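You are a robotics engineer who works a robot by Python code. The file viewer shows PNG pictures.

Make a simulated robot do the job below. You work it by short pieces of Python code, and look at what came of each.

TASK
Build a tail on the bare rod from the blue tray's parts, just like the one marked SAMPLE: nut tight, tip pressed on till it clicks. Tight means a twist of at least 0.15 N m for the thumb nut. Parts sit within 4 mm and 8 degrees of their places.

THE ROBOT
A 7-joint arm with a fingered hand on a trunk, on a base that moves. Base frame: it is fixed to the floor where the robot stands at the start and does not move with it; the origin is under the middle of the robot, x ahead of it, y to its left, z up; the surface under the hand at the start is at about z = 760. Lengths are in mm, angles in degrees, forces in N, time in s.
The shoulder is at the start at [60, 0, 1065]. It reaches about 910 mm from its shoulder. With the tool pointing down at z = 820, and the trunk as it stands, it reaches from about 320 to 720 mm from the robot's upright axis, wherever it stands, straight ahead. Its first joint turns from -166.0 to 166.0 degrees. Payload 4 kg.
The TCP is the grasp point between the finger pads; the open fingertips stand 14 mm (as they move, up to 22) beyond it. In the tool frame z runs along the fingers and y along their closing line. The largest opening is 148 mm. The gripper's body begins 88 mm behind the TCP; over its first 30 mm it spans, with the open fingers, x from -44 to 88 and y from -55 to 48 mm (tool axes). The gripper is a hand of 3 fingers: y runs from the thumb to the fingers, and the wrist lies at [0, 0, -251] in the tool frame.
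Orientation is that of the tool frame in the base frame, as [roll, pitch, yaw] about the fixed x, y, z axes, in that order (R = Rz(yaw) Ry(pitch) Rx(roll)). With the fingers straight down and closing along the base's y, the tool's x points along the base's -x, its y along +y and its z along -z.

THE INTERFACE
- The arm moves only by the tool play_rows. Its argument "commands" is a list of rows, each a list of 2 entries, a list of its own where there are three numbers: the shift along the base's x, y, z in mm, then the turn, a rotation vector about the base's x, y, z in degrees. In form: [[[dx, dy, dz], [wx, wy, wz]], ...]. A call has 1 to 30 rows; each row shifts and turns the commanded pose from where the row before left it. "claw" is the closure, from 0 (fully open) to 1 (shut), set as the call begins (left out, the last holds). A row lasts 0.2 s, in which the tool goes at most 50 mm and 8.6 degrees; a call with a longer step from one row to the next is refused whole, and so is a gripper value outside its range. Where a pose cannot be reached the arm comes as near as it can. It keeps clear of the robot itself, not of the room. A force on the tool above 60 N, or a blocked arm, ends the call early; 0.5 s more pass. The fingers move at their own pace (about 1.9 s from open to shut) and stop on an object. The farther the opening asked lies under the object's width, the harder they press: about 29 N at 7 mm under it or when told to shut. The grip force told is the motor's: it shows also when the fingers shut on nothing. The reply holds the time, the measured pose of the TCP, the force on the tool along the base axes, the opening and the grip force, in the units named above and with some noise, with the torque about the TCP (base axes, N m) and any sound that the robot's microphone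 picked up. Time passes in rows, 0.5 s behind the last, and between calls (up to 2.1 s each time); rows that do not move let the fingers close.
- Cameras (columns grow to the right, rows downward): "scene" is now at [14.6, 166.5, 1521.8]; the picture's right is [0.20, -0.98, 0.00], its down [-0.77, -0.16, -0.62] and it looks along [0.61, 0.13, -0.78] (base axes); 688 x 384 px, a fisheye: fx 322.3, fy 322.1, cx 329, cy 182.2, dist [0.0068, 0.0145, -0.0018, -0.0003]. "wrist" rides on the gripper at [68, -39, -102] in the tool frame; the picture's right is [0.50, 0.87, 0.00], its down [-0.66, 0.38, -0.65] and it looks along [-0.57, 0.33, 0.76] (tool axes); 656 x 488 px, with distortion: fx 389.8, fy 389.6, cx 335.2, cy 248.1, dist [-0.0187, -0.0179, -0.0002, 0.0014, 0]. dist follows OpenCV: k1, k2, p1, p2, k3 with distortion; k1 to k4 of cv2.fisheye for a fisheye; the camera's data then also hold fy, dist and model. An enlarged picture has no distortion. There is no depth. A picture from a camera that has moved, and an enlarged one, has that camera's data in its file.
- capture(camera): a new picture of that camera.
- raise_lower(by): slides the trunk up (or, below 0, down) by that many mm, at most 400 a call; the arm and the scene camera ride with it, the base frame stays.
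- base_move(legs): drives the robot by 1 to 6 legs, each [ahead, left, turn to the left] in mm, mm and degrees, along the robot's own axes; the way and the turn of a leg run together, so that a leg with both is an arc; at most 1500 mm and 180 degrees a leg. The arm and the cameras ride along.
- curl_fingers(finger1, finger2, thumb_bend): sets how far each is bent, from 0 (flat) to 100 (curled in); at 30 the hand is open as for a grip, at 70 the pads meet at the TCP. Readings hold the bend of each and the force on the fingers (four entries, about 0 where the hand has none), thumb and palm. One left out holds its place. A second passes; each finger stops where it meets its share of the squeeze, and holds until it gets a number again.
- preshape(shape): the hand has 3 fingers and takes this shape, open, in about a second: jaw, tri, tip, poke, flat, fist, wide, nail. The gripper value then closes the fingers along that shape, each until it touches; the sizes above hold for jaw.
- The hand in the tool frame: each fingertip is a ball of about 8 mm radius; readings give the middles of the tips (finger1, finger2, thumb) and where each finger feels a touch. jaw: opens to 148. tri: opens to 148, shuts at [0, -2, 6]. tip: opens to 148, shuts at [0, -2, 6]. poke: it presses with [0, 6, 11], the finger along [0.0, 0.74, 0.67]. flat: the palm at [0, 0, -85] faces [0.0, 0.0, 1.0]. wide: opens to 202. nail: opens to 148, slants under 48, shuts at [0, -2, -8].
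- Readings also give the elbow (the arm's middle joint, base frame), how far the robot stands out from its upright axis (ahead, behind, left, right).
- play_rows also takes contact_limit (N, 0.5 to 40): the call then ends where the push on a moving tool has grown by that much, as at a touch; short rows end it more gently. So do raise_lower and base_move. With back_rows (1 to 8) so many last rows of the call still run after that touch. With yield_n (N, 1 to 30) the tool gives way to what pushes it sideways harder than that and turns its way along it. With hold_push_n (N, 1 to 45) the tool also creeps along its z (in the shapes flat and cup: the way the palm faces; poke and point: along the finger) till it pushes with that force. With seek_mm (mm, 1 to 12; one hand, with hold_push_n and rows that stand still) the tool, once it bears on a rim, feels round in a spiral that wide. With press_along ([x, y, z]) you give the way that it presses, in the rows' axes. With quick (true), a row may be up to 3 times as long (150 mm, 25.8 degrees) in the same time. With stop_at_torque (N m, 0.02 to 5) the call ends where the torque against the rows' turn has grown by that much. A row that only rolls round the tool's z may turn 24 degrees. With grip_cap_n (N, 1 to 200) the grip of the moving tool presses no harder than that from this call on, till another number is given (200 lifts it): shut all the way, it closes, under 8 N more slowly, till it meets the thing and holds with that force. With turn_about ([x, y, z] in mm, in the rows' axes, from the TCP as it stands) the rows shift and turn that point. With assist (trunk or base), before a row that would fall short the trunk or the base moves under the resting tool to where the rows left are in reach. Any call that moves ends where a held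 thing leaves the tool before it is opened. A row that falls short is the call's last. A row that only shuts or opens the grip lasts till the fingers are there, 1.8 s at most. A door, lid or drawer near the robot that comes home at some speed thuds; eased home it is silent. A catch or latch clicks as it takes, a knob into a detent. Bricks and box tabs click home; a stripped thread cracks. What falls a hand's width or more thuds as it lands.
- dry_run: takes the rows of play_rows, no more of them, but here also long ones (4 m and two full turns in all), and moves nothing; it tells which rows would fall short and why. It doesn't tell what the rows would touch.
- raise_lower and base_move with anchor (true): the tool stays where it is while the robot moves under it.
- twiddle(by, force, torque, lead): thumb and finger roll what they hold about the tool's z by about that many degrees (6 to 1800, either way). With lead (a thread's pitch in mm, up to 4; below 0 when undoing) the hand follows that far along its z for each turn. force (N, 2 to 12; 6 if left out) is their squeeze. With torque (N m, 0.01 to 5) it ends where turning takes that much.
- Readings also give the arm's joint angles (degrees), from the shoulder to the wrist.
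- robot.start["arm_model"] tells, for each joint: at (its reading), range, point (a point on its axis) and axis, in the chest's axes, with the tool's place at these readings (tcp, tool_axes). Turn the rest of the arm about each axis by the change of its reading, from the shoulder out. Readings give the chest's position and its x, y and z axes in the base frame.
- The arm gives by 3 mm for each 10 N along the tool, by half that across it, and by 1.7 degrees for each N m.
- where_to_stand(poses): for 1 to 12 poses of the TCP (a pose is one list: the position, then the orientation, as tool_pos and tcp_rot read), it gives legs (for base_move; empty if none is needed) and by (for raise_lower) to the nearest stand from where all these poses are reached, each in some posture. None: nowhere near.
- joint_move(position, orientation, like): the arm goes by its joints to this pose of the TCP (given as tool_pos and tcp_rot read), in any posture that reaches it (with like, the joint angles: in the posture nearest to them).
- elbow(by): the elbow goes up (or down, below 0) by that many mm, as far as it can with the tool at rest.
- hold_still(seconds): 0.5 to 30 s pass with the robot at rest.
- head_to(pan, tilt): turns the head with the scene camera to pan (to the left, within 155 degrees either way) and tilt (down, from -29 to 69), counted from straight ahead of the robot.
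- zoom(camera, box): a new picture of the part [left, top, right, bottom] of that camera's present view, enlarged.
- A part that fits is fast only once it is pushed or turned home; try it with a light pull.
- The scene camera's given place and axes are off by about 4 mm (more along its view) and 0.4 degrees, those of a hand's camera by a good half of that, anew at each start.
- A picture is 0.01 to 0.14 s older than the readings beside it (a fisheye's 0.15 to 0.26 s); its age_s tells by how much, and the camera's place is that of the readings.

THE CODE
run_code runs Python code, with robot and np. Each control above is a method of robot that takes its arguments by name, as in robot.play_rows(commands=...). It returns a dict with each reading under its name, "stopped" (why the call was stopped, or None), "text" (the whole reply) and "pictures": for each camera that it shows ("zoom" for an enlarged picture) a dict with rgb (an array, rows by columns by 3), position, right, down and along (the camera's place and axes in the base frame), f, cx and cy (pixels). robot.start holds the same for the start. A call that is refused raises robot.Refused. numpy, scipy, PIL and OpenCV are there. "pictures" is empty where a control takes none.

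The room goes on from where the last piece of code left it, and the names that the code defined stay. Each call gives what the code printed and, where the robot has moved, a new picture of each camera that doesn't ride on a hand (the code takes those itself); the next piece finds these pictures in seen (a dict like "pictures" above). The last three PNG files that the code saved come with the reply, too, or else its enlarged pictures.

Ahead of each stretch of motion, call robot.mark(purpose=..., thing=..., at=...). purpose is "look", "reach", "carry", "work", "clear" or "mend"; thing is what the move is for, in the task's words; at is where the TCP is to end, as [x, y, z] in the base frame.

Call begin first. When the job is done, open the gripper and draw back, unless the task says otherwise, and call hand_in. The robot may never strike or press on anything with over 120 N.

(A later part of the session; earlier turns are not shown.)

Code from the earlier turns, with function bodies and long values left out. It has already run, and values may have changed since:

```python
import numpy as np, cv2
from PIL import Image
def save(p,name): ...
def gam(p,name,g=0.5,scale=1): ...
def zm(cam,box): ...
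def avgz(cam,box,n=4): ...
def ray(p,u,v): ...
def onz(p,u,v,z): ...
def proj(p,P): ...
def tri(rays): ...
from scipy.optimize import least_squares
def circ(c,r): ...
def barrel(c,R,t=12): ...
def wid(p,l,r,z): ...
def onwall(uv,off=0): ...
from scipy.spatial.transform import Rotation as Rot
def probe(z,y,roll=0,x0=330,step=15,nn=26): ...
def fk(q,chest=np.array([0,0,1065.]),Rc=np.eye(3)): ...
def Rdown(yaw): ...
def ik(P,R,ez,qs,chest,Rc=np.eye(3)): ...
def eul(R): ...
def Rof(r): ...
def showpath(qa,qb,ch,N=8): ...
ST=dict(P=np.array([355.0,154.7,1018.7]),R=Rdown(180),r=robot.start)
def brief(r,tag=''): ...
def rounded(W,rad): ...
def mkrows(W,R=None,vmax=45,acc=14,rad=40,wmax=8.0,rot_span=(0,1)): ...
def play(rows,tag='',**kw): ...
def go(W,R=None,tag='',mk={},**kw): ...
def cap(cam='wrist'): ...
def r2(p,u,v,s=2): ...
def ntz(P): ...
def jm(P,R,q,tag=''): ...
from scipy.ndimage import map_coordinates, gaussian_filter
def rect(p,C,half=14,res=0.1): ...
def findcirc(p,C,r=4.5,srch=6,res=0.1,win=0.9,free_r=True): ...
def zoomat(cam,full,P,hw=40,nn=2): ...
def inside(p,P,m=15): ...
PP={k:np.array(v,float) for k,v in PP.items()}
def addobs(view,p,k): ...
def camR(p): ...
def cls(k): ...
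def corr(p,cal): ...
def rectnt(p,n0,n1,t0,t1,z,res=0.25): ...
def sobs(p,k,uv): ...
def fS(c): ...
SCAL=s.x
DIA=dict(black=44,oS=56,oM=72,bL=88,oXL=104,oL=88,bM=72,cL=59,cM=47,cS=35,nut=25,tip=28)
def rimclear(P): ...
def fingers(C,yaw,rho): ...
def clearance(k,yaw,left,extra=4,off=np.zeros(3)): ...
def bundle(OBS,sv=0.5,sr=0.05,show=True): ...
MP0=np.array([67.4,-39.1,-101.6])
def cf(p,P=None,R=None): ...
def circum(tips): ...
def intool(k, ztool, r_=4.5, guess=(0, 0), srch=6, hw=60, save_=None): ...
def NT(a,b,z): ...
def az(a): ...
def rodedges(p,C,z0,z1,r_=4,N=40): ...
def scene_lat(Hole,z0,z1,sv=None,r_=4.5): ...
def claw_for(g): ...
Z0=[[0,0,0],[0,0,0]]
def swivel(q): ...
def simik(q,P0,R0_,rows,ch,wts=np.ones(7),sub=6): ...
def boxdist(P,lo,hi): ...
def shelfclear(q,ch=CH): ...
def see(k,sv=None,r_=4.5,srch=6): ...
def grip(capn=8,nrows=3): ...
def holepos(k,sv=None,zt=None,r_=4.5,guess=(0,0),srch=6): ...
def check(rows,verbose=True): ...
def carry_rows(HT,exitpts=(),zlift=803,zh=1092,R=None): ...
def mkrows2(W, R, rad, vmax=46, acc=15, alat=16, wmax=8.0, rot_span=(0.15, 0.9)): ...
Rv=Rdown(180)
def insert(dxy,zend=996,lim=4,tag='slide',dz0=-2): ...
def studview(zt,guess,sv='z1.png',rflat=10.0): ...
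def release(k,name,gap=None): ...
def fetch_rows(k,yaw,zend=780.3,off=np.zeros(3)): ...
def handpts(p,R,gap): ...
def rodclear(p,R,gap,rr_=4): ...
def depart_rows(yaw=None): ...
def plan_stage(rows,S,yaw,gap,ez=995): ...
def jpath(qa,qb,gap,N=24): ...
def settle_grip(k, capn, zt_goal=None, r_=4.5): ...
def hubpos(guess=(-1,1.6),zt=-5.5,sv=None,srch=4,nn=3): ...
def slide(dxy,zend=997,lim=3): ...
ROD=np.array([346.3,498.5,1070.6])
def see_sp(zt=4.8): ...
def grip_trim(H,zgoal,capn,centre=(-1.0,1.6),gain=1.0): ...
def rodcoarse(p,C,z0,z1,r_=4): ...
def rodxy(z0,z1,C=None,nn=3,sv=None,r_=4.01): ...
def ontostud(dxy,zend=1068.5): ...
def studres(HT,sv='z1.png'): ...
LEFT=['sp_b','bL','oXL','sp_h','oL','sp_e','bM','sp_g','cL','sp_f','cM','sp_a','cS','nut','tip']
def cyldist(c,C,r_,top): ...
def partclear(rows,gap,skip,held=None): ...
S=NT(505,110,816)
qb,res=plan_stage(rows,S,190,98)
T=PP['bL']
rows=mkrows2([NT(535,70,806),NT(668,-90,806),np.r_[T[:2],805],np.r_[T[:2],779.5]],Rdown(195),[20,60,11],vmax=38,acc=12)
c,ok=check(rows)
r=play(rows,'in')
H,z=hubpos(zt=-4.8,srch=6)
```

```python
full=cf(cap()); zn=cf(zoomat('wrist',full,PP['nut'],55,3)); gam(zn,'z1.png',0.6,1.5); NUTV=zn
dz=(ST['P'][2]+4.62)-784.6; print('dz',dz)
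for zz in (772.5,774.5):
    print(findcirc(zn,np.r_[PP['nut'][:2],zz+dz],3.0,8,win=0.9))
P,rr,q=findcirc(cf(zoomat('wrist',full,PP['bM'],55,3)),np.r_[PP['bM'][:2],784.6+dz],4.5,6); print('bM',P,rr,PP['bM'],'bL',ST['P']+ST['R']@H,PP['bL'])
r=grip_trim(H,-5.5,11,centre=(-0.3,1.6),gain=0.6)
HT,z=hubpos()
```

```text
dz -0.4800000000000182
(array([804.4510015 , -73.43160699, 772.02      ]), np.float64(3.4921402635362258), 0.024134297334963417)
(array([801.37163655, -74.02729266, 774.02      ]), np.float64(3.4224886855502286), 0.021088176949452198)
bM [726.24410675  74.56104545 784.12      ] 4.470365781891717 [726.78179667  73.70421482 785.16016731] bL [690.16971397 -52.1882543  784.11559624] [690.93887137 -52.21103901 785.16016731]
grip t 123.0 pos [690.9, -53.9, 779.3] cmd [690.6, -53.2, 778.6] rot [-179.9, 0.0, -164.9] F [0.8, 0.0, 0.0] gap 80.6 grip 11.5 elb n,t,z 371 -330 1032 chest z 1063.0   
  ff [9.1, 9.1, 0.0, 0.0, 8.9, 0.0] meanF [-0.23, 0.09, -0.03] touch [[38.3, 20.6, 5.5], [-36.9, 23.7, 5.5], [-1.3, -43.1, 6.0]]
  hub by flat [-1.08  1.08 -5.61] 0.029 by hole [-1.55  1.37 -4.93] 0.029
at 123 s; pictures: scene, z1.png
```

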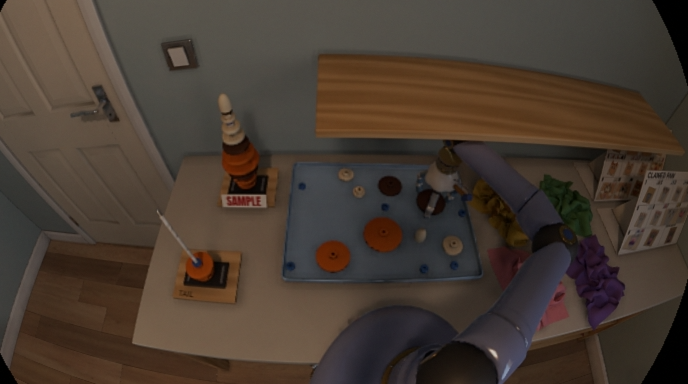

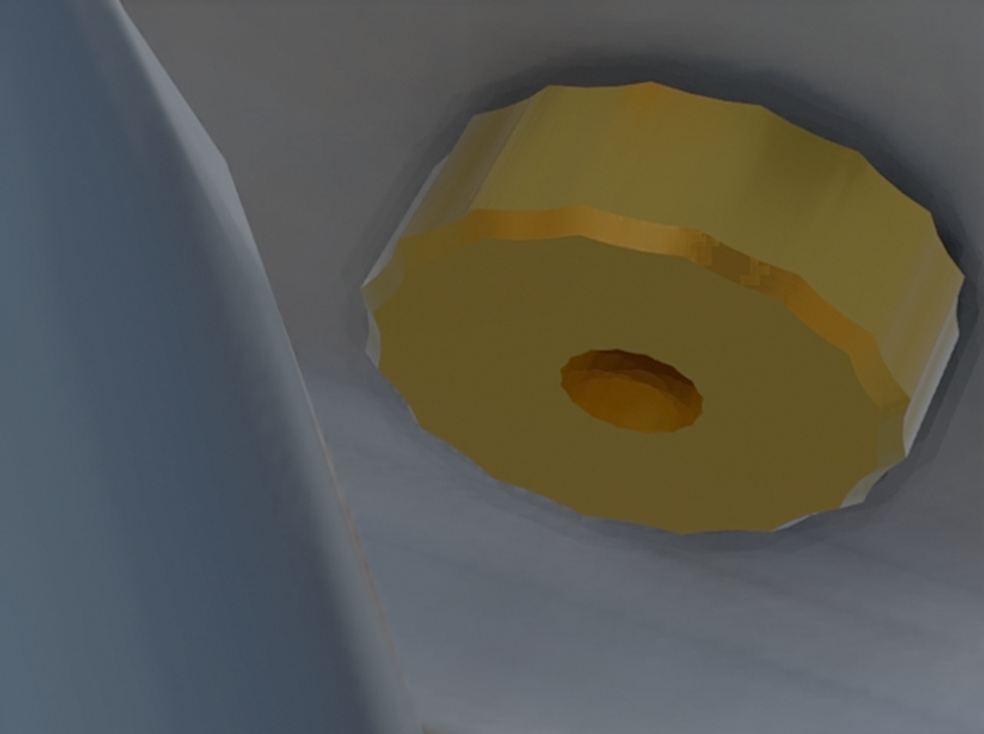

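```python
PP['nut']=np.array([801.3,-74.0,774.6])
rows=carry_rows(HT,[(668,-90),(505,100)],zlift=806)+[Z0]; c,ok=check(rows); assert ok and c>4 and partclear(rows,82,'bL',88)>3
robot.mark(purpose='carry',thing='large brown disc',at=[345.5,497,997])
r=play(rows,'carry'); print(r['finger forces']); LEFT.remove('bL')
HT,z=hubpos(HT); gam(cap(),'z1.png',0.7)
Hole=ST['P']+ST['R']@HT
def posest(r):
    p,R,_,_=fk(np.array(r['joint angles']),np.array(r['chest position']),np.array(r['chest axes']).T); c=cap(); pc=np.array(c['position'])-Rof(r)@MP0
    return np.array([p,r['tool_pos'],pc])
E=posest(r); print('pose-cmd',(E-ST['P']).round(1).tolist())
C,k,sd=rodxy(905,865,sv='z2.png'); print('rod',C,k,sd,'less bias',(C-Hole-0.5*az(30))[:2])
l,lat,rr,q=scene_lat(Hole,1005,985,'z3.png'); print('scene lateral',l,'wrist gives',(C-Hole-0.5*az(30))@lat,rr,q)
```

```text
rows 26 min shelf clearance 8.1 | every row is in reach
  nearest part (np.float64(6.5), 'oXL')
carry t 128.5 pos [345.2, 497.4, 1090.5] cmd [345.2, 497.4, 1092.0] rot [179.9, -0.1, -179.8] F [0.1, 0.1, -1.3] gap 80.5 grip 10.4 elb n,t,z 390 109 1251 chest z 1064.6   
[8.8, 9.3, 0.0, 0.1, 8.5, 0.1]
  hub by flat [-1.7   1.37 -5.04] 0.027 by hole [-1.87  1.47 -4.83] 0.005
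pose-cmd [[-0.7, -0.0, -1.3], [-0.0, -0.0, -1.5], [-1.6, 0.4, -1.0]]
rod [ 347.00715331  497.6226351  1070.6       ] 41 0.014 less bias [-0.34589753 -1.41691481]
scene lateral -0.7383043621777379 wrist gives -0.4409953716539133 4.43 0.024884448768253797
at 129 s; pictures: scene, z1.png, z2.png, z3.png
```

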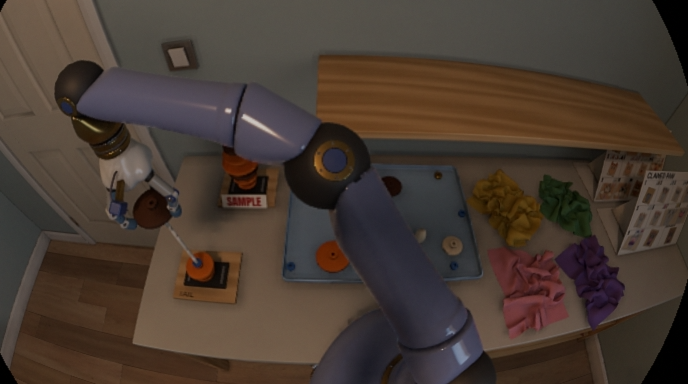

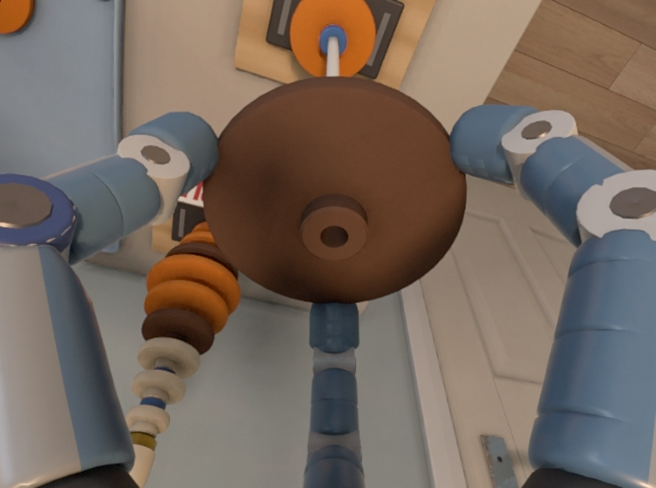

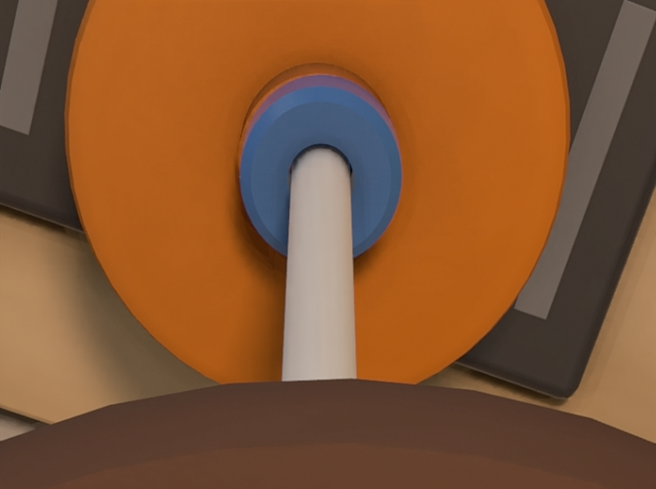

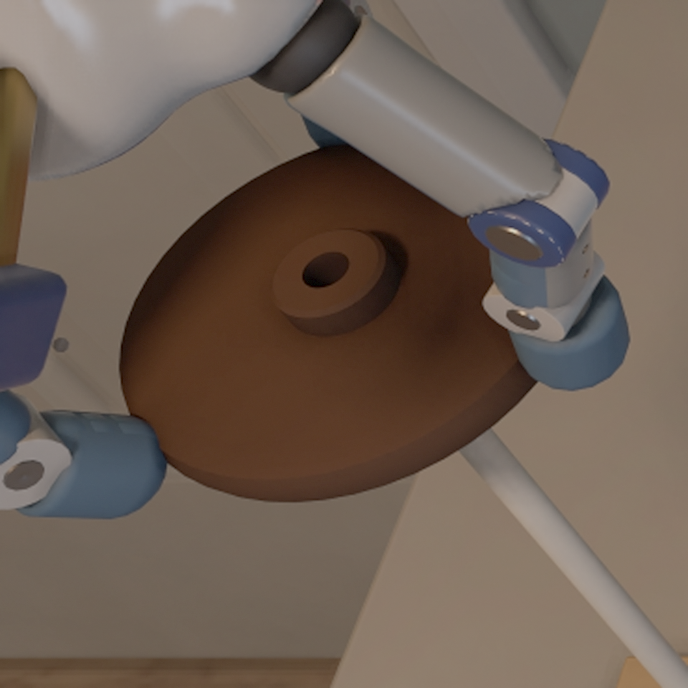

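```python
r=ontostud([0.0,-0.8])
assert not r['stopped']
HT,z=hubpos(HT,srch=1)
a,q=studres(HT)
```

```text
stud t 130.2 pos [345.0, 498.3, 1069.5] cmd [345.2, 496.6, 1068.5] rot [179.9, -0.1, -179.8] F [0.2, -0.4, 0.0] gap 80.4 grip 10.9 elb n,t,z 395 103 1242 chest z 1064.6   
  hub by flat [-2.09  1.63 -4.96] 0.028 by hole [-2.27  1.72 -4.73] 0.028
  stud-hole by size [-1.62 -1.23 -0.15] z 1073.32 q 0.029
at 130 s; pictures: scene, z1.png
```

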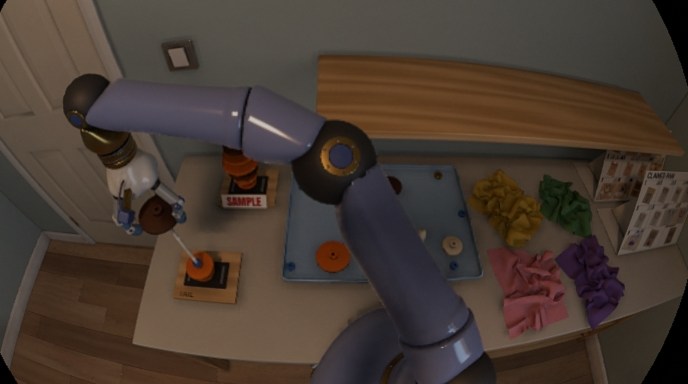

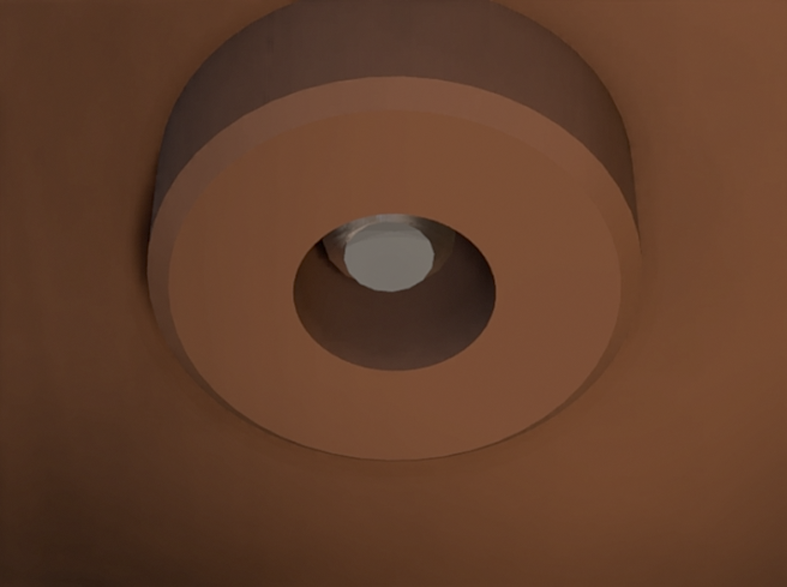

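```python
Hole=ST['P']+ST['R']@HT
fs=corr(cap('scene'),SCAL); p=corr(zoomat('scene',fs,Hole+[0,-3.5,0],27,6),SCAL)
Ph,r1,q1=findcirc(p,Hole+[0,-3.5,0],4.5,srch=3.5,win=0.5); p=dict(p); p['position']=p['position']+(Hole-Ph)
u,v=proj(p,Hole)[0]; crop=np.asarray(p['rgb'])[int(v)-45:int(v)+45,int(u)-45:int(u)+45]; gam({'rgb':crop},'z2.png',0.5,8)
l,lat,rr,q=scene_lat(Hole,990,970); print('scene lateral',l,lat)
C,k,sd=rodxy(890,860); print('rod',C,k,sd,'raw',(C-Hole)[:2])
full=cf(cap()); zz=cf(avgz('wrist',[170,60,500,305],3)); gam(zz,'z3.png',0.6,1.6)
for R_ in (41,42,43):
    P,rr,q=findcirc(zz,Hole-[0,0,8],R_,2,res=0.2,win=0.8); print(R_,(P-Hole).round(2),round(rr,2),round(q,3))
print((posest(r)-ST['P']).round(1).tolist())
```

```text
scene lateral 0.43633743510571144 [-0.85442814  0.51956958  0.        ]
rod [ 346.80209487  497.34853094 1070.6       ] 41 0.012 raw [-0.50766187 -0.89438633]
41 [-0.27  0.21 -8.  ] 41.68 0.372
42 [-1.14 -0.56 -8.  ] 42.64 0.08
43 [-1.15 -0.57 -8.  ] 42.64 0.09
[[-1.0, 0.2, 0.6], [-0.2, 1.7, 1.0], [-0.2, -0.5, 0.9]]
at 130 s; pictures: z2.png, z3.png
```

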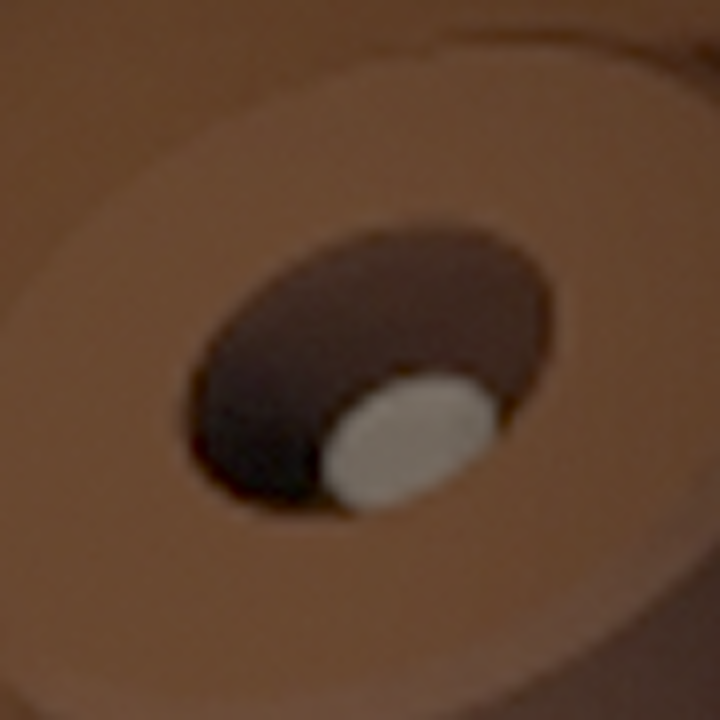

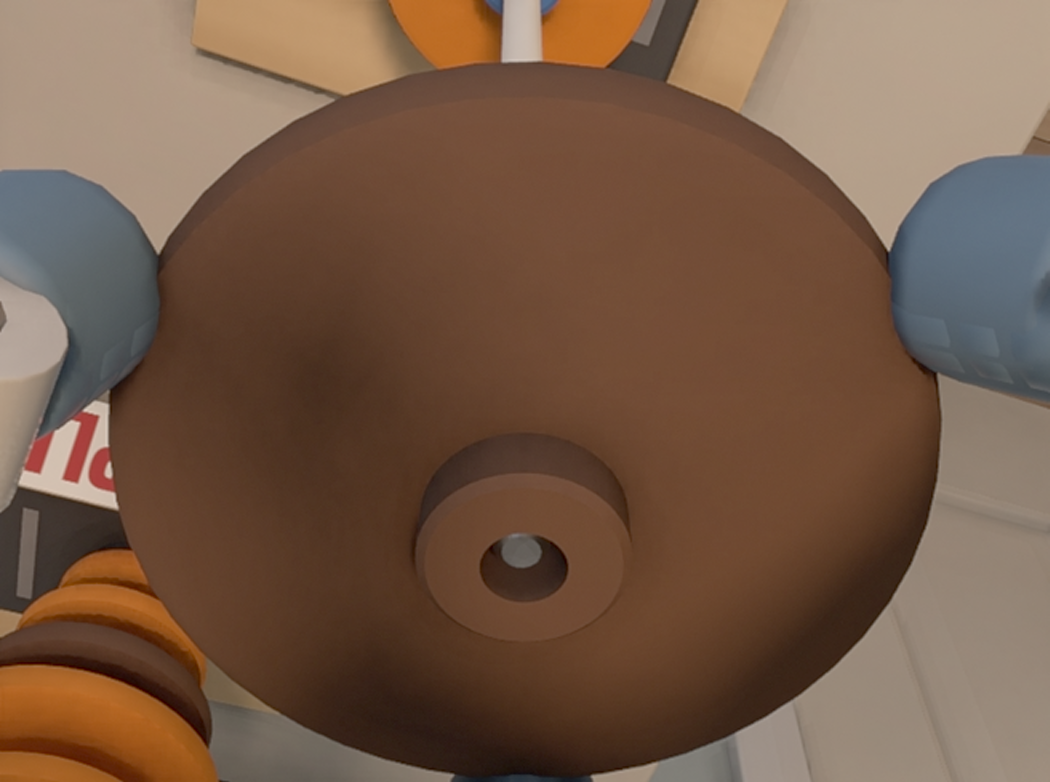

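```python
def studres(HT,sv='z1.png',hub=True):
    R=ST['R']; P0=ST['P']; Hole=P0+R@HT
    full=cf(cap()); z=cf(zoomat('wrist',full,Hole,55,4)); gam(z,sv,0.7,1.2); cam=z['position']
    best=None
    for zt in (ROD[2]+0.5,ROD[2]+2.5):
        Pt,rr,q=findcirc(z,np.array([Hole[0],Hole[1],zt]),r=2.0,srch=2.2,res=0.04,win=0.35); A=cam+(Pt-cam)*2.0/rr
        if best is None or q<best[1]: best=(A,q)
    A,q=best; d1=(A-cam)/np.linalg.norm(A-cam)
    fs=corr(cap('scene'),SCAL); p=corr(zoomat('scene',fs,Hole+[0,-3.5,0],27,6),SCAL)
    Ph,r1,q1=findcirc(p,Hole+[0,-3.5,0],4.5,srch=3.5,win=0.5); p=dict(p); p['position']=p['position']+(Hole-Ph)
    u,v=proj(p,Hole)[0]; gam({'rgb':np.asarray(p['rgb'])[int(v)-60:int(v)+45,int(u)-55:int(u)+50]},'z2.png',0.5,6)
    out=[]
    for zt in np.arange(ROD[2]-1.5,ROD[2]+4.1,1.0):
        G=cam+d1*(zt-cam[2])/d1[2]; Ps,r4,q4=findcirc(p,G,r=2.0,srch=0.4,res=0.05,win=0.35,free_r=False); out.append((q4,Ps))
    q4,Ps=min(out,key=lambda x:x[0]); d2=(Ps-p['position']); d2/=np.linalg.norm(d2); B,e=tri([(cam,d1),(p['position'],d2)]); B=cam+d1*((B-cam)@d1)
    print('  stud-hole by size',(A-Hole).round(2),'z',round(A[2],2),'q',round(q,3),'| two views',(B-Hole).round(2),'z',round(B[2],2),'e',round(e[0],2),'q',round(q1,3),round(q4,3))
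    return A-Hole,B-Hole,e[0],q4
a,b,e,q4=studres(HT)
```

```text
stud-hole by size [-1.41 -1.11 -0.44] z 1073.02 q 0.021 | two views [-0.75 -0.73 -1.4 ] z 1072.06 e 0.17 q 0.033 0.04
at 130 s; pictures: z1.png, z2.png
```

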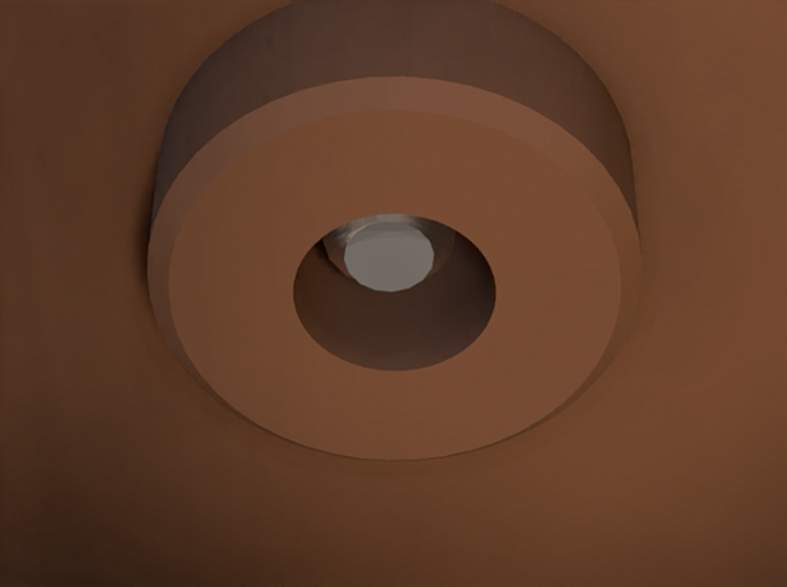

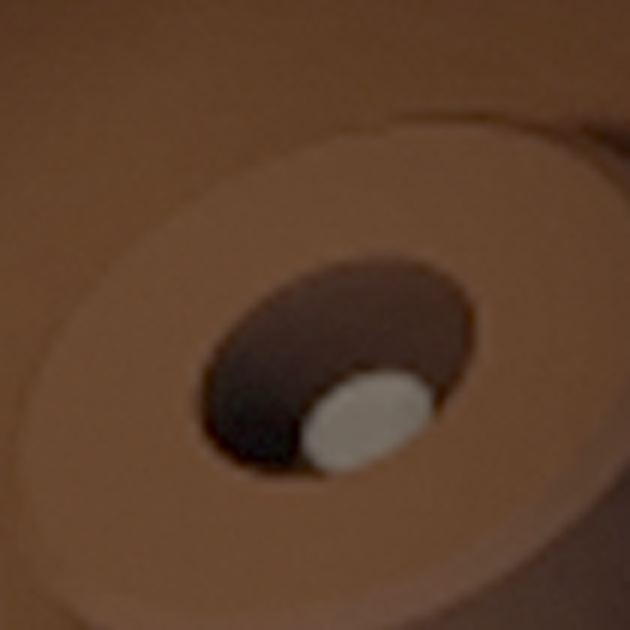

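```python
r=slide([-0.8,-0.75]); gam(cap(),'z1.png',0.7)
```

```text
slide t 134.5 pos [345.1, 495.7, 997.2] cmd [344.4, 495.9, 997.0] rot [179.8, -0.1, -179.8] F [-0.6, 0.3, -0.3] gap 80.0 grip 11.0 elb n,t,z 415 91 1222 chest z 1064.4   
  ff [9.1, 10.2, 0.1, 0.0, 8.9, 0.1]
at 134 s; pictures: scene, z1.png
```

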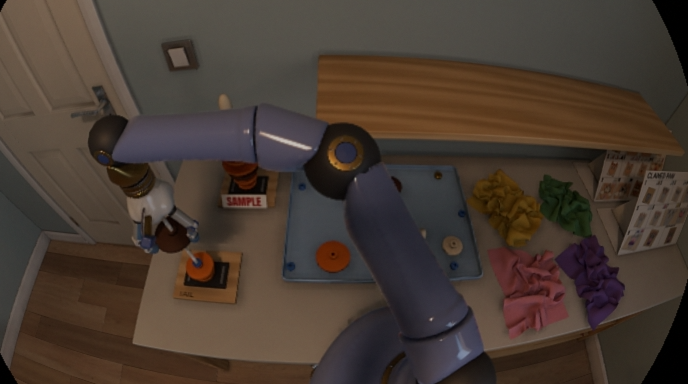

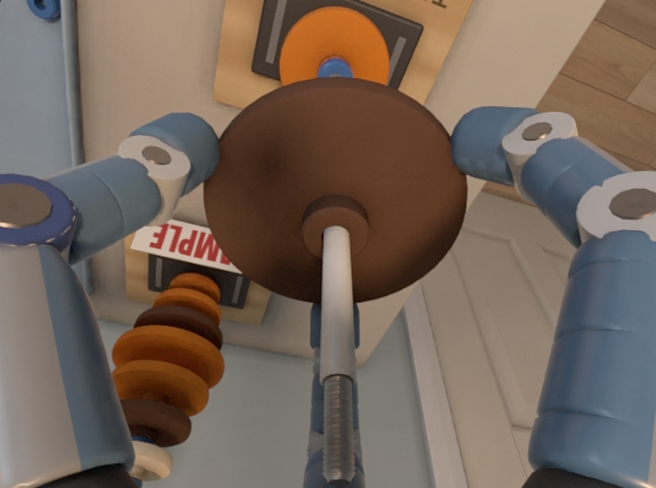

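```python
r=release('bL','large brown disc'); gam(cap(),'z1.png',0.7)
fs=corr(cap('scene'),SCAL)
SM={}
for k in ('oL','sp_a','sp_b','sp_e','sp_f','cL','sp_g','nut'):
    p=corr(zoomat('scene',fs,PP[k],27,3),SCAL); P,rr,q=findcirc(p,PP[k],4.5 if k!='nut' else 3.4,6); SM[k]=P; print(k,P.round(1),(P-PP[k]).round(1),round(rr,2),round(q,3))
p=corr(avgz('scene',[405,165,490,285],3),SCAL); Image.fromarray(rectnt(p,420,830,-320,-100,777,0.4)).save('z2.png')
p=corr(zoomat('scene',fs,PP['tip']+[0,0,20],27,3),SCAL); gam(p,'z3.png',0.6); TIPV=p
```

```text
release t 135.6 pos [345.3, 496.0, 997.0] cmd [344.4, 495.9, 997.0] rot [179.8, -0.1, -179.8] F [0.6, -0.3, -0.8] gap 94.6 grip 0.1 elb n,t,z 419 94 1221 chest z 1064.4   SOUND ['thud']
oL [471.9 192.6 785.2] [-0.1 -2.6  0. ] 4.38 0.034
sp_a [423.4 291.3 775. ] [-0.  -2.4  0. ] 4.36 0.031
sp_b [673.9 324.3 775. ] [-0.5 -2.8  0. ] 4.27 0.06
sp_e [475.3 -41.4 774.3] [-3.1  1.   0. ] 4.46 0.238
sp_f [ 499.6 -124.3  774.3] [ 0.1 -0.1  0. ] 4.38 0.03
cL [ 557.8 -118.6  784.6] [ 0.1 -0.1  0. ] 4.34 0.032
sp_g [ 670.5 -150.3  774.3] [ 0.  -0.1  0. ] 4.33 0.06
nut [800.8 -78.2 774.6] [-0.5 -4.2  0. ] 3.27 0.033
at 136 s; pictures: scene, z1.png, z2.png, z3.png
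```

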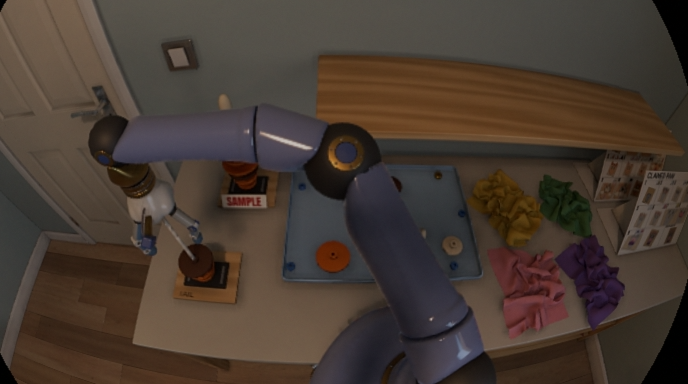

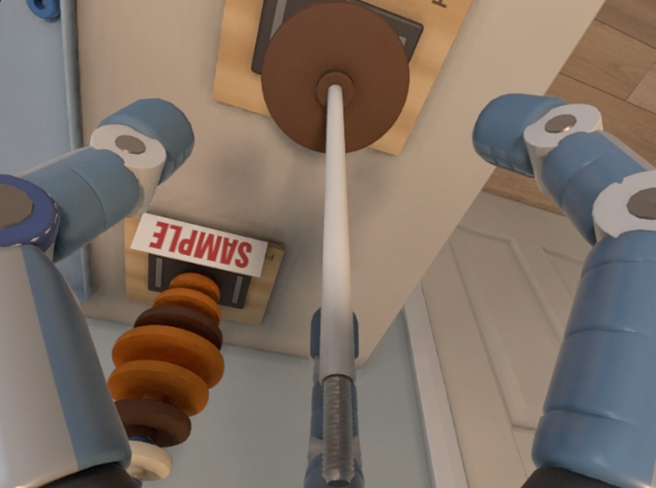

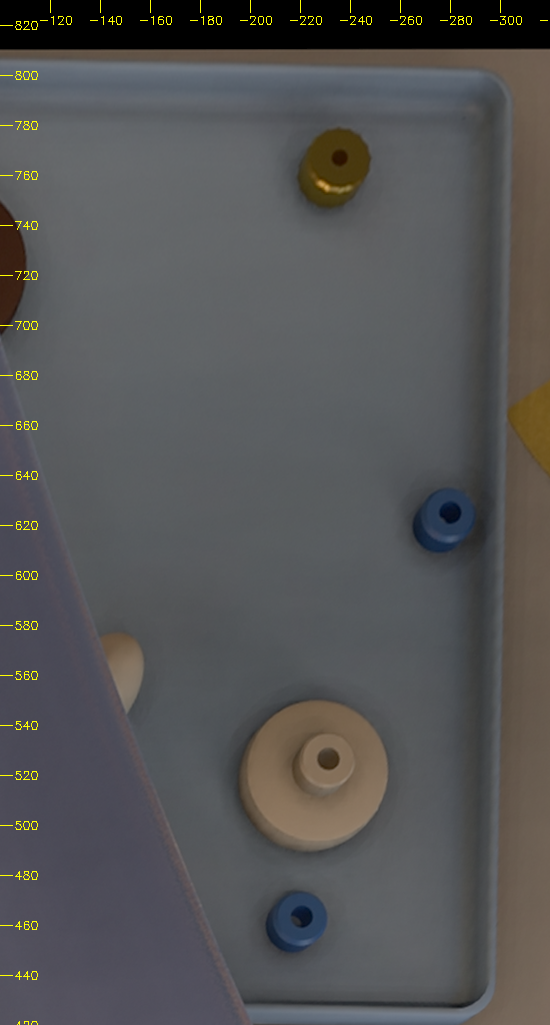

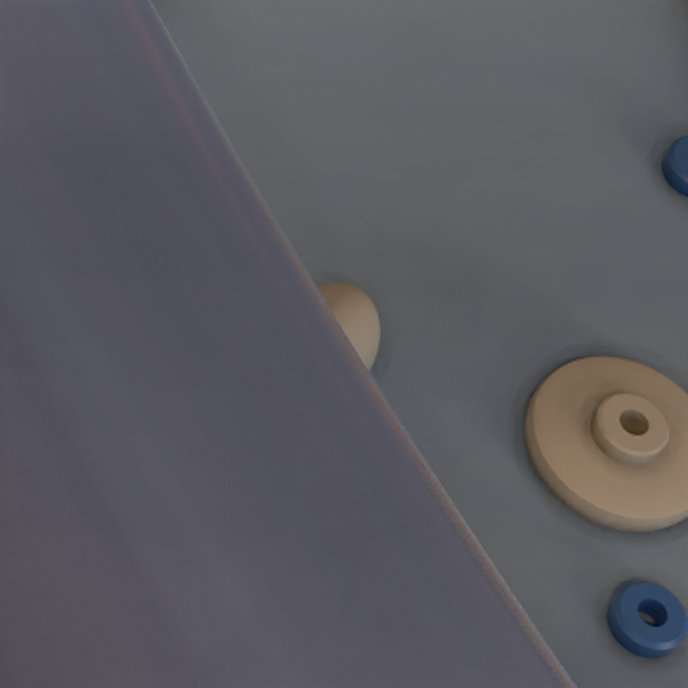

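```python
for k in ('sp_e','sp_f','cL','sp_g','tip'): PP[k]=PP[k]+np.array([-0.4,1.7,0])
for k in ('oL','oXL','sp_h','bM','cM','cS','sp_a','sp_b'): PP[k]=PP[k]+np.array([-0.4,-0.8,0])
rows=fetch_rows('sp_e',161.5,zend=779.3); c,ok=check(rows); assert ok and c>4 and partclear(rows,31,'sp_e')>5
robot.mark(purpose='reach',thing='blue spacer',at=[*PP['sp_e'][:2].round(),779])
r=play(rows,'fetch',claw=claw_for(31)); print(r['joint angles'],r['finger forces'],r.get('touch'))
H,q=see_sp(); gam(cap(),'z2.png',0.7)
```

```text
rows 22 min shelf clearance 80.1 | every row is in reach
  nearest part (np.float64(13.7), 'tip')
fetch t 140.3 pos [477.9, -40.8, 778.3] cmd [478.0, -40.6, 779.3] rot [-180.0, 0.0, 161.5] F [-0.2, 1.0, 0.5] gap 31.6 grip 0.1 elb n,t,z 276 -364 1164 chest z 1066.0   
[64.1, 71.1, 73.4, 137.1, -88.5, 65.1, -1.7] [0.0, 0.0, 0.0, 0.1, 1.1, 0.1] [None, None, [0.2, -25.4, 15.0]]
  spacer in tool [0.6  1.16 4.97] 0.026
at 140 s; pictures: scene, z2.png
```

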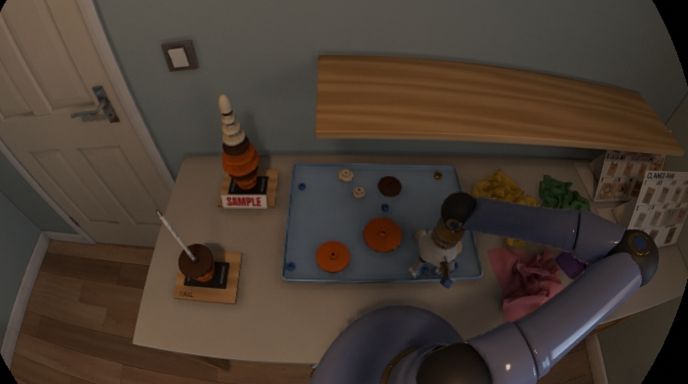

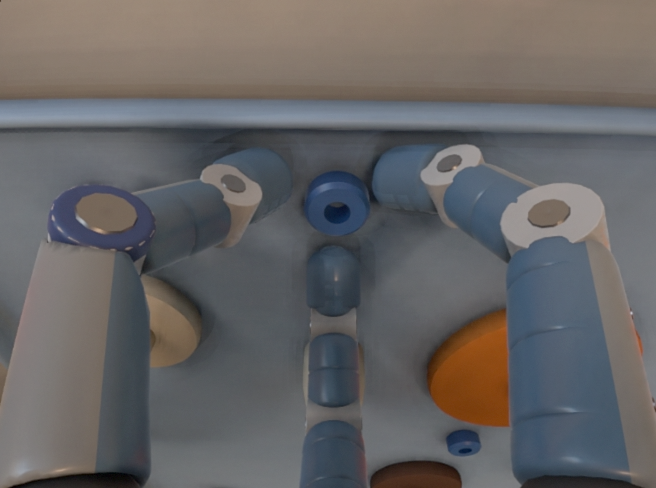

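```python
def spacer_to_stud(k,exitpts=(),zlift=806):
    global HT
    HT,q=see_sp(4.3); r=ST['r']
    assert q<0.08 and 16<r['finger_gap']<22 and min(r['finger forces'][0],r['finger forces'][1],r['finger forces'][4])>2.5
    rows=carry_rows(HT,exitpts,zlift=zlift)+[Z0]; c,ok=check(rows); assert ok and c>4 and partclear(rows,20,k,22)>2
    robot.mark(purpose='carry',thing='blue spacer',at=[345.5,497,997])
    r=play(rows,'carry',grip_cap_n=9); print(r['finger forces']); LEFT.remove(k)
    HT,q=see_sp(4.0); gam(cap(),'z3.png',0.7); assert q<0.08
    Hole=ST['P']+ST['R']@HT
    C,kk,sd=rodxy(1035,1000); d=(C-Hole-0.8*az(30))[:2]; print('  rod',C.round(2),kk,sd,'less bias',d.round(2)); assert kk>30 and np.abs(d).max()<5
    r=ontostud(d); assert not r['stopped']
    a,b,e,q4=studres(HT); Hole=ST['P']+ST['R']@HT
    C,kk,sd=rodxy(1025,990); d=(C-Hole-0.8*az(30))[:2]; print('  rod',C.round(2),kk,sd,'less bias',d.round(2)); return a,b,d
r=grip_trim(H,4.9,7,gain=0.5)
a,b,d=spacer_to_stud('sp_e')
```

```text
grip t 141.6 pos [477.5, -40.9, 779.4] cmd [477.2, -40.6, 779.2] rot [-180.0, 0.0, 161.5] F [0.6, 0.4, 0.4] gap 17.8 grip 7.5 elb n,t,z 274 -368 1165 chest z 1065.9   
  ff [5.5, 5.9, 0.0, 0.1, 6.9, 0.0] meanF [0.14, -0.3, 1.3] touch [[9.7, 4.4, 4.2], [-10.6, 4.2, 6.6], [0.2, -11.5, 7.0]]
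  spacer in tool [-1.42  0.97  4.73] 0.026
  rows 21 min shelf clearance 89.6 | every row is in reach
  nearest part (np.float64(20.1), 'tip')
carry t 146.1 pos [344.5, 497.8, 1092.3] cmd [344.9, 497.5, 1092.0] rot [179.9, 0.1, -180.0] F [-0.3, -0.1, 0.5] gap 17.4 grip 9.7 elb n,t,z 381 111 1260 chest z 1064.2   
[7.0, 7.8, 0.0, 0.0, 8.9, 0.1]
  spacer in tool [-1.46  0.35  3.61] 0.032
  rod [ 346.71  497.94 1070.6 ] 41 0.021 less bias [-0.32 -0.33]
stud t 147.7 pos [344.8, 497.6, 1069.4] cmd [344.6, 497.2, 1068.5] rot [179.9, 0.1, -179.9] F [0.8, -0.2, -0.2] gap 18.2 grip 9.0 elb n,t,z 388 105 1255 chest z 1064.2   
  stud-hole by size [0.38 0.91 6.81] z 1071.7 q 0.019 | two views [0.07 0.73 7.25] z 1072.14 e 0.45 q 0.139 0.034
  rod [ 346.89  498.86 1070.6 ] 41 0.018 less bias [0.18 0.91]
at 148 s; pictures: scene, z3.png, z1.png, z2.png
```

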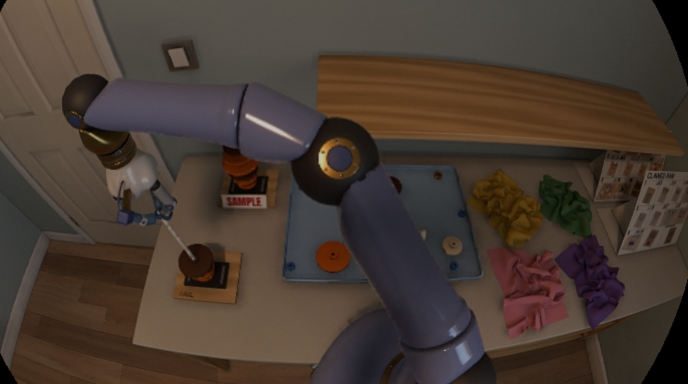

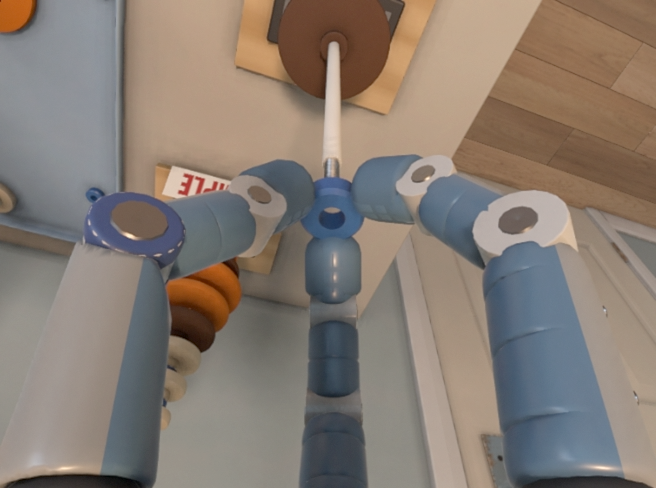

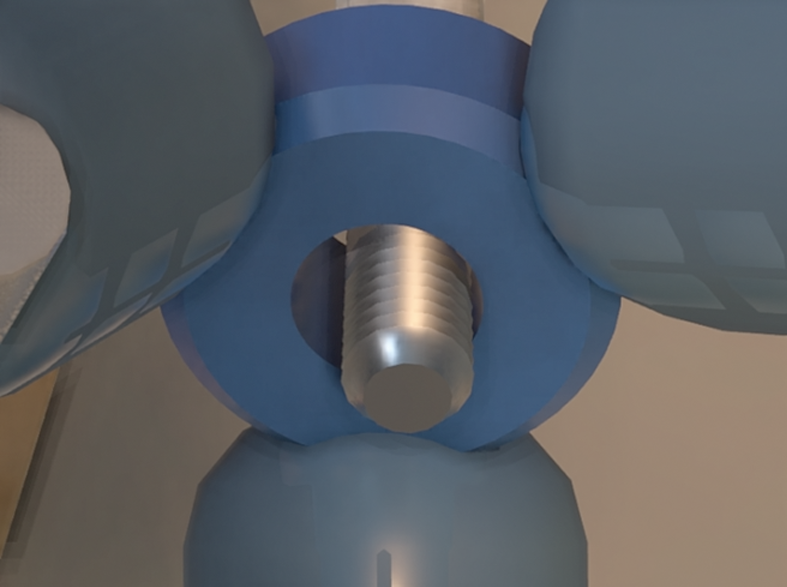

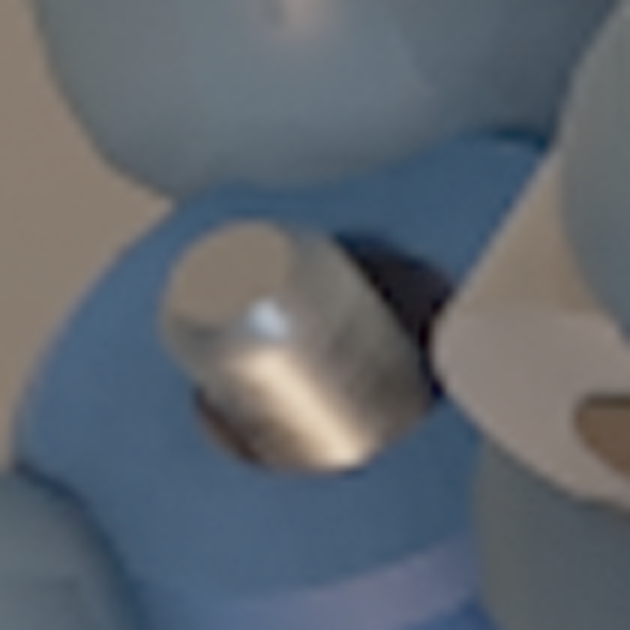

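```python
r=slide([0.2,0.8]); gam(cap(),'z1.png',0.7)
```

```text
slide t 149.6 pos [345.2, 496.7, 1066.3] cmd [345.2, 496.7, 1066.3] rot [179.8, 0.0, -179.9] F [-0.2, -0.5, 0.7] gap 18.4 grip 9.3 elb n,t,z 388 105 1255 chest z 1064.2 STOP: stopped in row 7: the force on the tool changed by as much as was asked; the commanded pose now lies on the row's line, as far along as the tool got 
  ff [6.8, 7.5, 0.0, 0.0, 9.5, 0.0]
at 150 s; pictures: scene, z1.png
```

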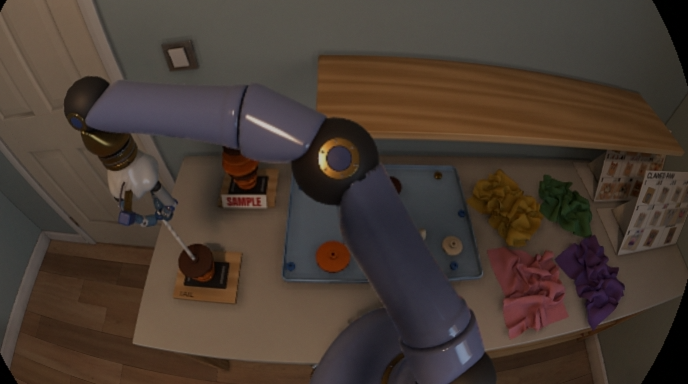

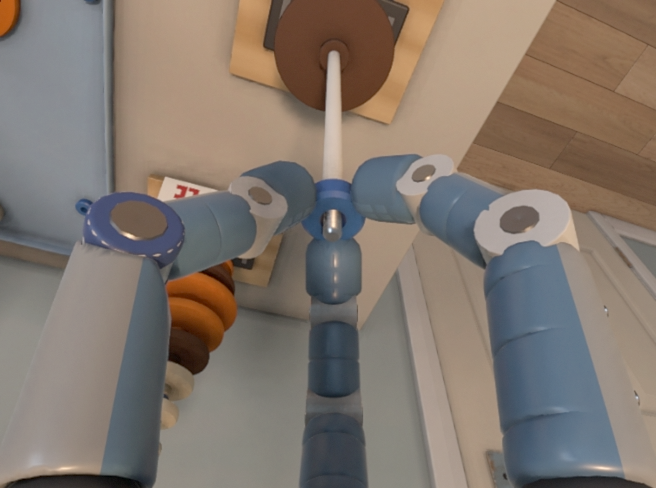

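```python
a,b,e,q4=studres(HT); Hole=ST['P']+ST['R']@HT
C,kk,sd=rodxy(1022,990); d=(C-Hole-0.8*az(30))[:2]; print('  rod',C.round(2),kk,sd,'less bias',d.round(2))
print((posest(r)-ST['P']).round(1).tolist())
```

```text
stud-hole by size [-0.08  0.14  9.59] z 1072.28 q 0.019 | two views [-0.36 -0.02 10.  ] z 1072.68 e 0.31 q 0.224 0.029
  rod [ 346.5   498.76 1070.6 ] 41 0.018 less bias [-0.41  0.02]
[[-0.1, -0.3, -1.3], [0.4, -1.3, 0.0], [0.2, -0.4, 0.3]]
at 150 s; pictures: z1.png, z2.png
```

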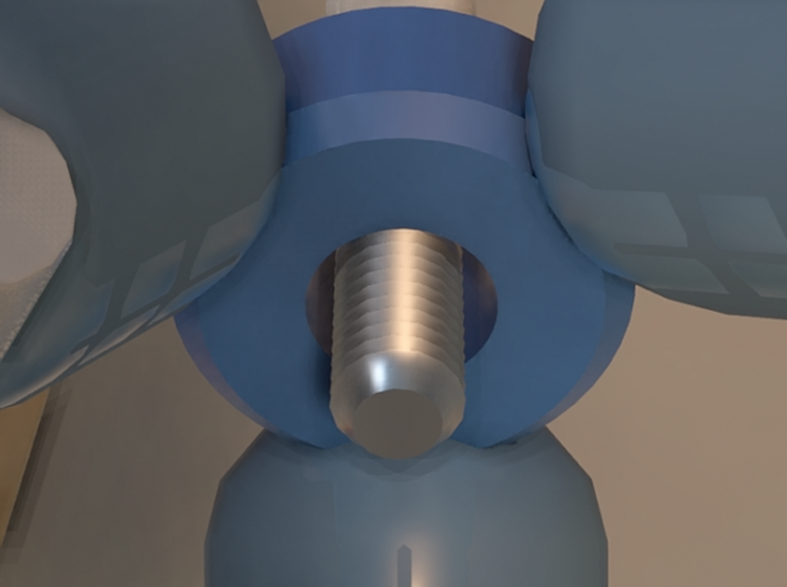

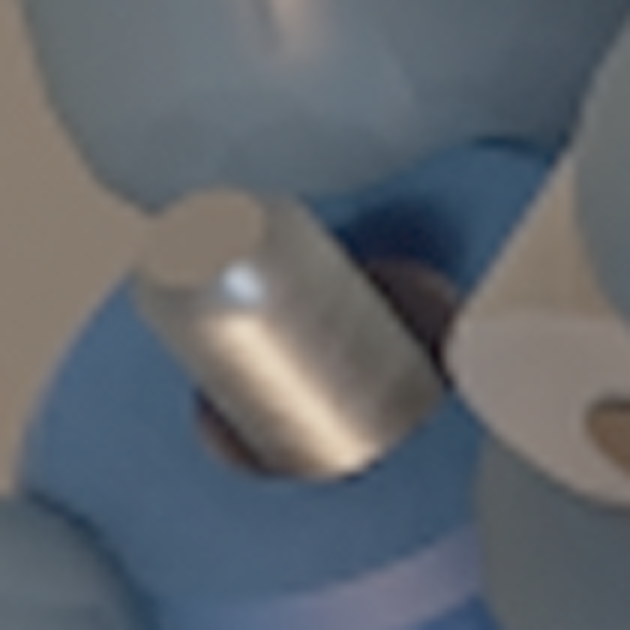

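```python
def slide(dxy,zend=997,lim=6,nslow=4):
    z=ST['P'][2]; rows=[[[float(dxy[0]),float(dxy[1]),0],[0,0,0]]]+[[[0,0,-1.2],[0,0,0]]]*nslow+[[[0,0,-2.5],[0,0,0]]]; rem=z-2.5-1.2*nslow-zend
    if rem>0: k=int(np.ceil(rem/4.95)); rows+=[[[0,0,-rem/k],[0,0,0]]]*k
    P0=ST['P'].copy(); r=play(rows,'slide',contact_limit=lim); print('  ff',r['finger forces'])
    if r['stopped']: ST['P'][:2]=P0[:2]+np.array(dxy)[:2]
    return r
r=slide([-0.4,0.1]); gam(cap(),'z1.png',0.7)
```

```text
slide t 151.1 pos [345.0, 496.8, 1066.0] cmd [345.0, 496.8, 1066.0] rot [179.8, 0.0, -179.9] F [-0.1, 0.2, 4.0] gap 18.5 grip 8.9 elb n,t,z 388 105 1255 chest z 1064.2 STOP: stopped in row 5: the force on the tool changed by as much as was asked; the commanded pose now lies on the row's line, as far along as the tool got 
  ff [6.6, 7.9, 0.1, 0.1, 9.3, 0.0]
at 151 s; pictures: scene, z1.png
```

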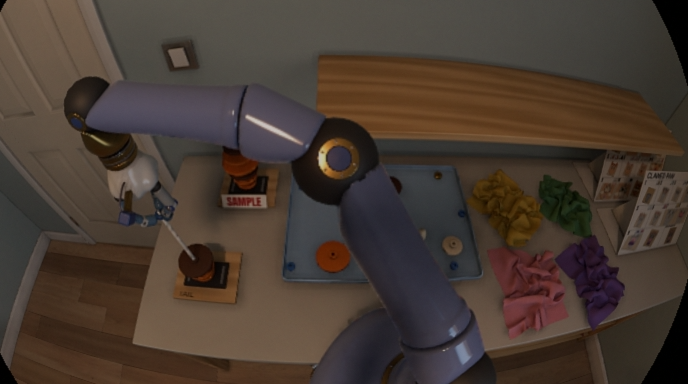

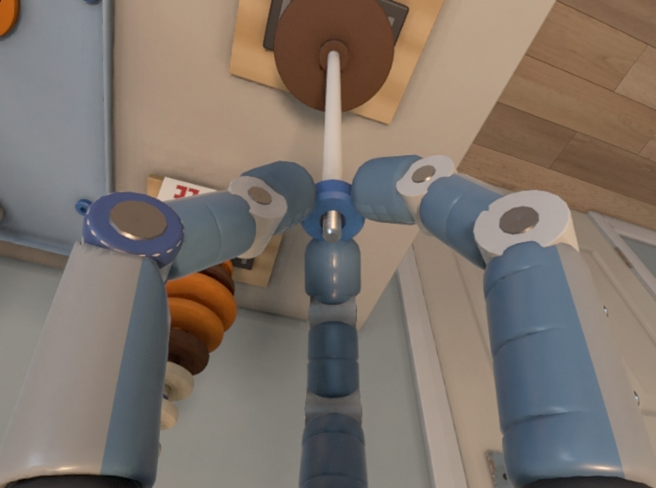

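```python
a,b,e,q4=studres(HT); Hole=ST['P']+ST['R']@HT
C,kk,sd=rodxy(1022,990); d=(C-Hole-0.8*az(30))[:2]; print('  rod',C.round(2),kk,sd,'less bias',d.round(2))
full=cf(cap(),np.zeros(3),Rv); z=cf(zoomat('wrist',full,Rv@(HT+[0,0,3]),55,4),np.zeros(3),Rv); gam(z,'z3.png',0.6,2)
def arcfit(z,C,r_,angs,win=0.7):
    # centre of a partly seen level circle of known radius; angs in the picture's sense: 0 toward the camera
    im=gaussian_filter(np.log(np.asarray(z['rgb'],float)+12),(1.5,1.5,0)); C=np.array(C,float); a0=np.degrees(np.arctan2(*(z['position']-C)[[1,0]]))
    for it in range(3):
        E=[]
        for a_ in angs:
            u=az(a0+a_); s_=np.arange(r_-win,r_+win,0.01); uv=proj(z,C+s_[:,None]*u); pr=np.stack([map_coordinates(im[...,k],[uv[:,1],uv[:,0]],order=1) for k in range(3)],1)
            E.append(C+u*s_[np.linalg.norm(np.gradient(pr,axis=0),axis=1).argmax()])
        E=np.array(E); s=least_squares(lambda x:np.hypot(E[:,0]-x[0],E[:,1]-x[1])-r_,C[:2],loss='cauchy',f_scale=0.05); C[:2]=s.x
    return C,round(float(np.median(np.abs(s.fun))),3)
Hc=Rv@np.array([HT[0]+0.3,HT[1]+0.55,3.2])
print('hole',arcfit(z,Hc,4.5,np.r_[np.arange(-120,121,4)]))
print('flat',arcfit(z,Hc,9.7,np.arange(-28,29,2))); print('chamfer',arcfit(z,Hc-[0,0,1.3],11,np.arange(-26,27,2))); print('bottom',arcfit(z,Hc-[0,0,8.7],11,np.arange(-26,27,2)))
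print('stud top',Rv@HT+a)
```

```text
stud-hole by size [0.17 0.17 9.81] z 1072.2 q 0.02 | two views [-0.23 -0.05 10.37] z 1072.76 e 0.5 q 0.193 0.027
  rod [ 346.25  498.82 1070.6 ] 40 0.019 less bias [-0.26 -0.03]
hole (array([ 2.10065528,  1.00378386, -3.2       ]), 0.018)
flat (array([ 2.80584731, -0.01962289, -3.2       ]), 0.149)
chamfer (array([ 2.02774196,  0.97605628, -4.5       ]), 0.014)
bottom (array([  2.11294742,   0.98291049, -11.9       ]), 0.011)
stud top [1.62643684 0.52640811 6.19783064]
at 151 s; pictures: z1.png, z2.png, z3.png
```

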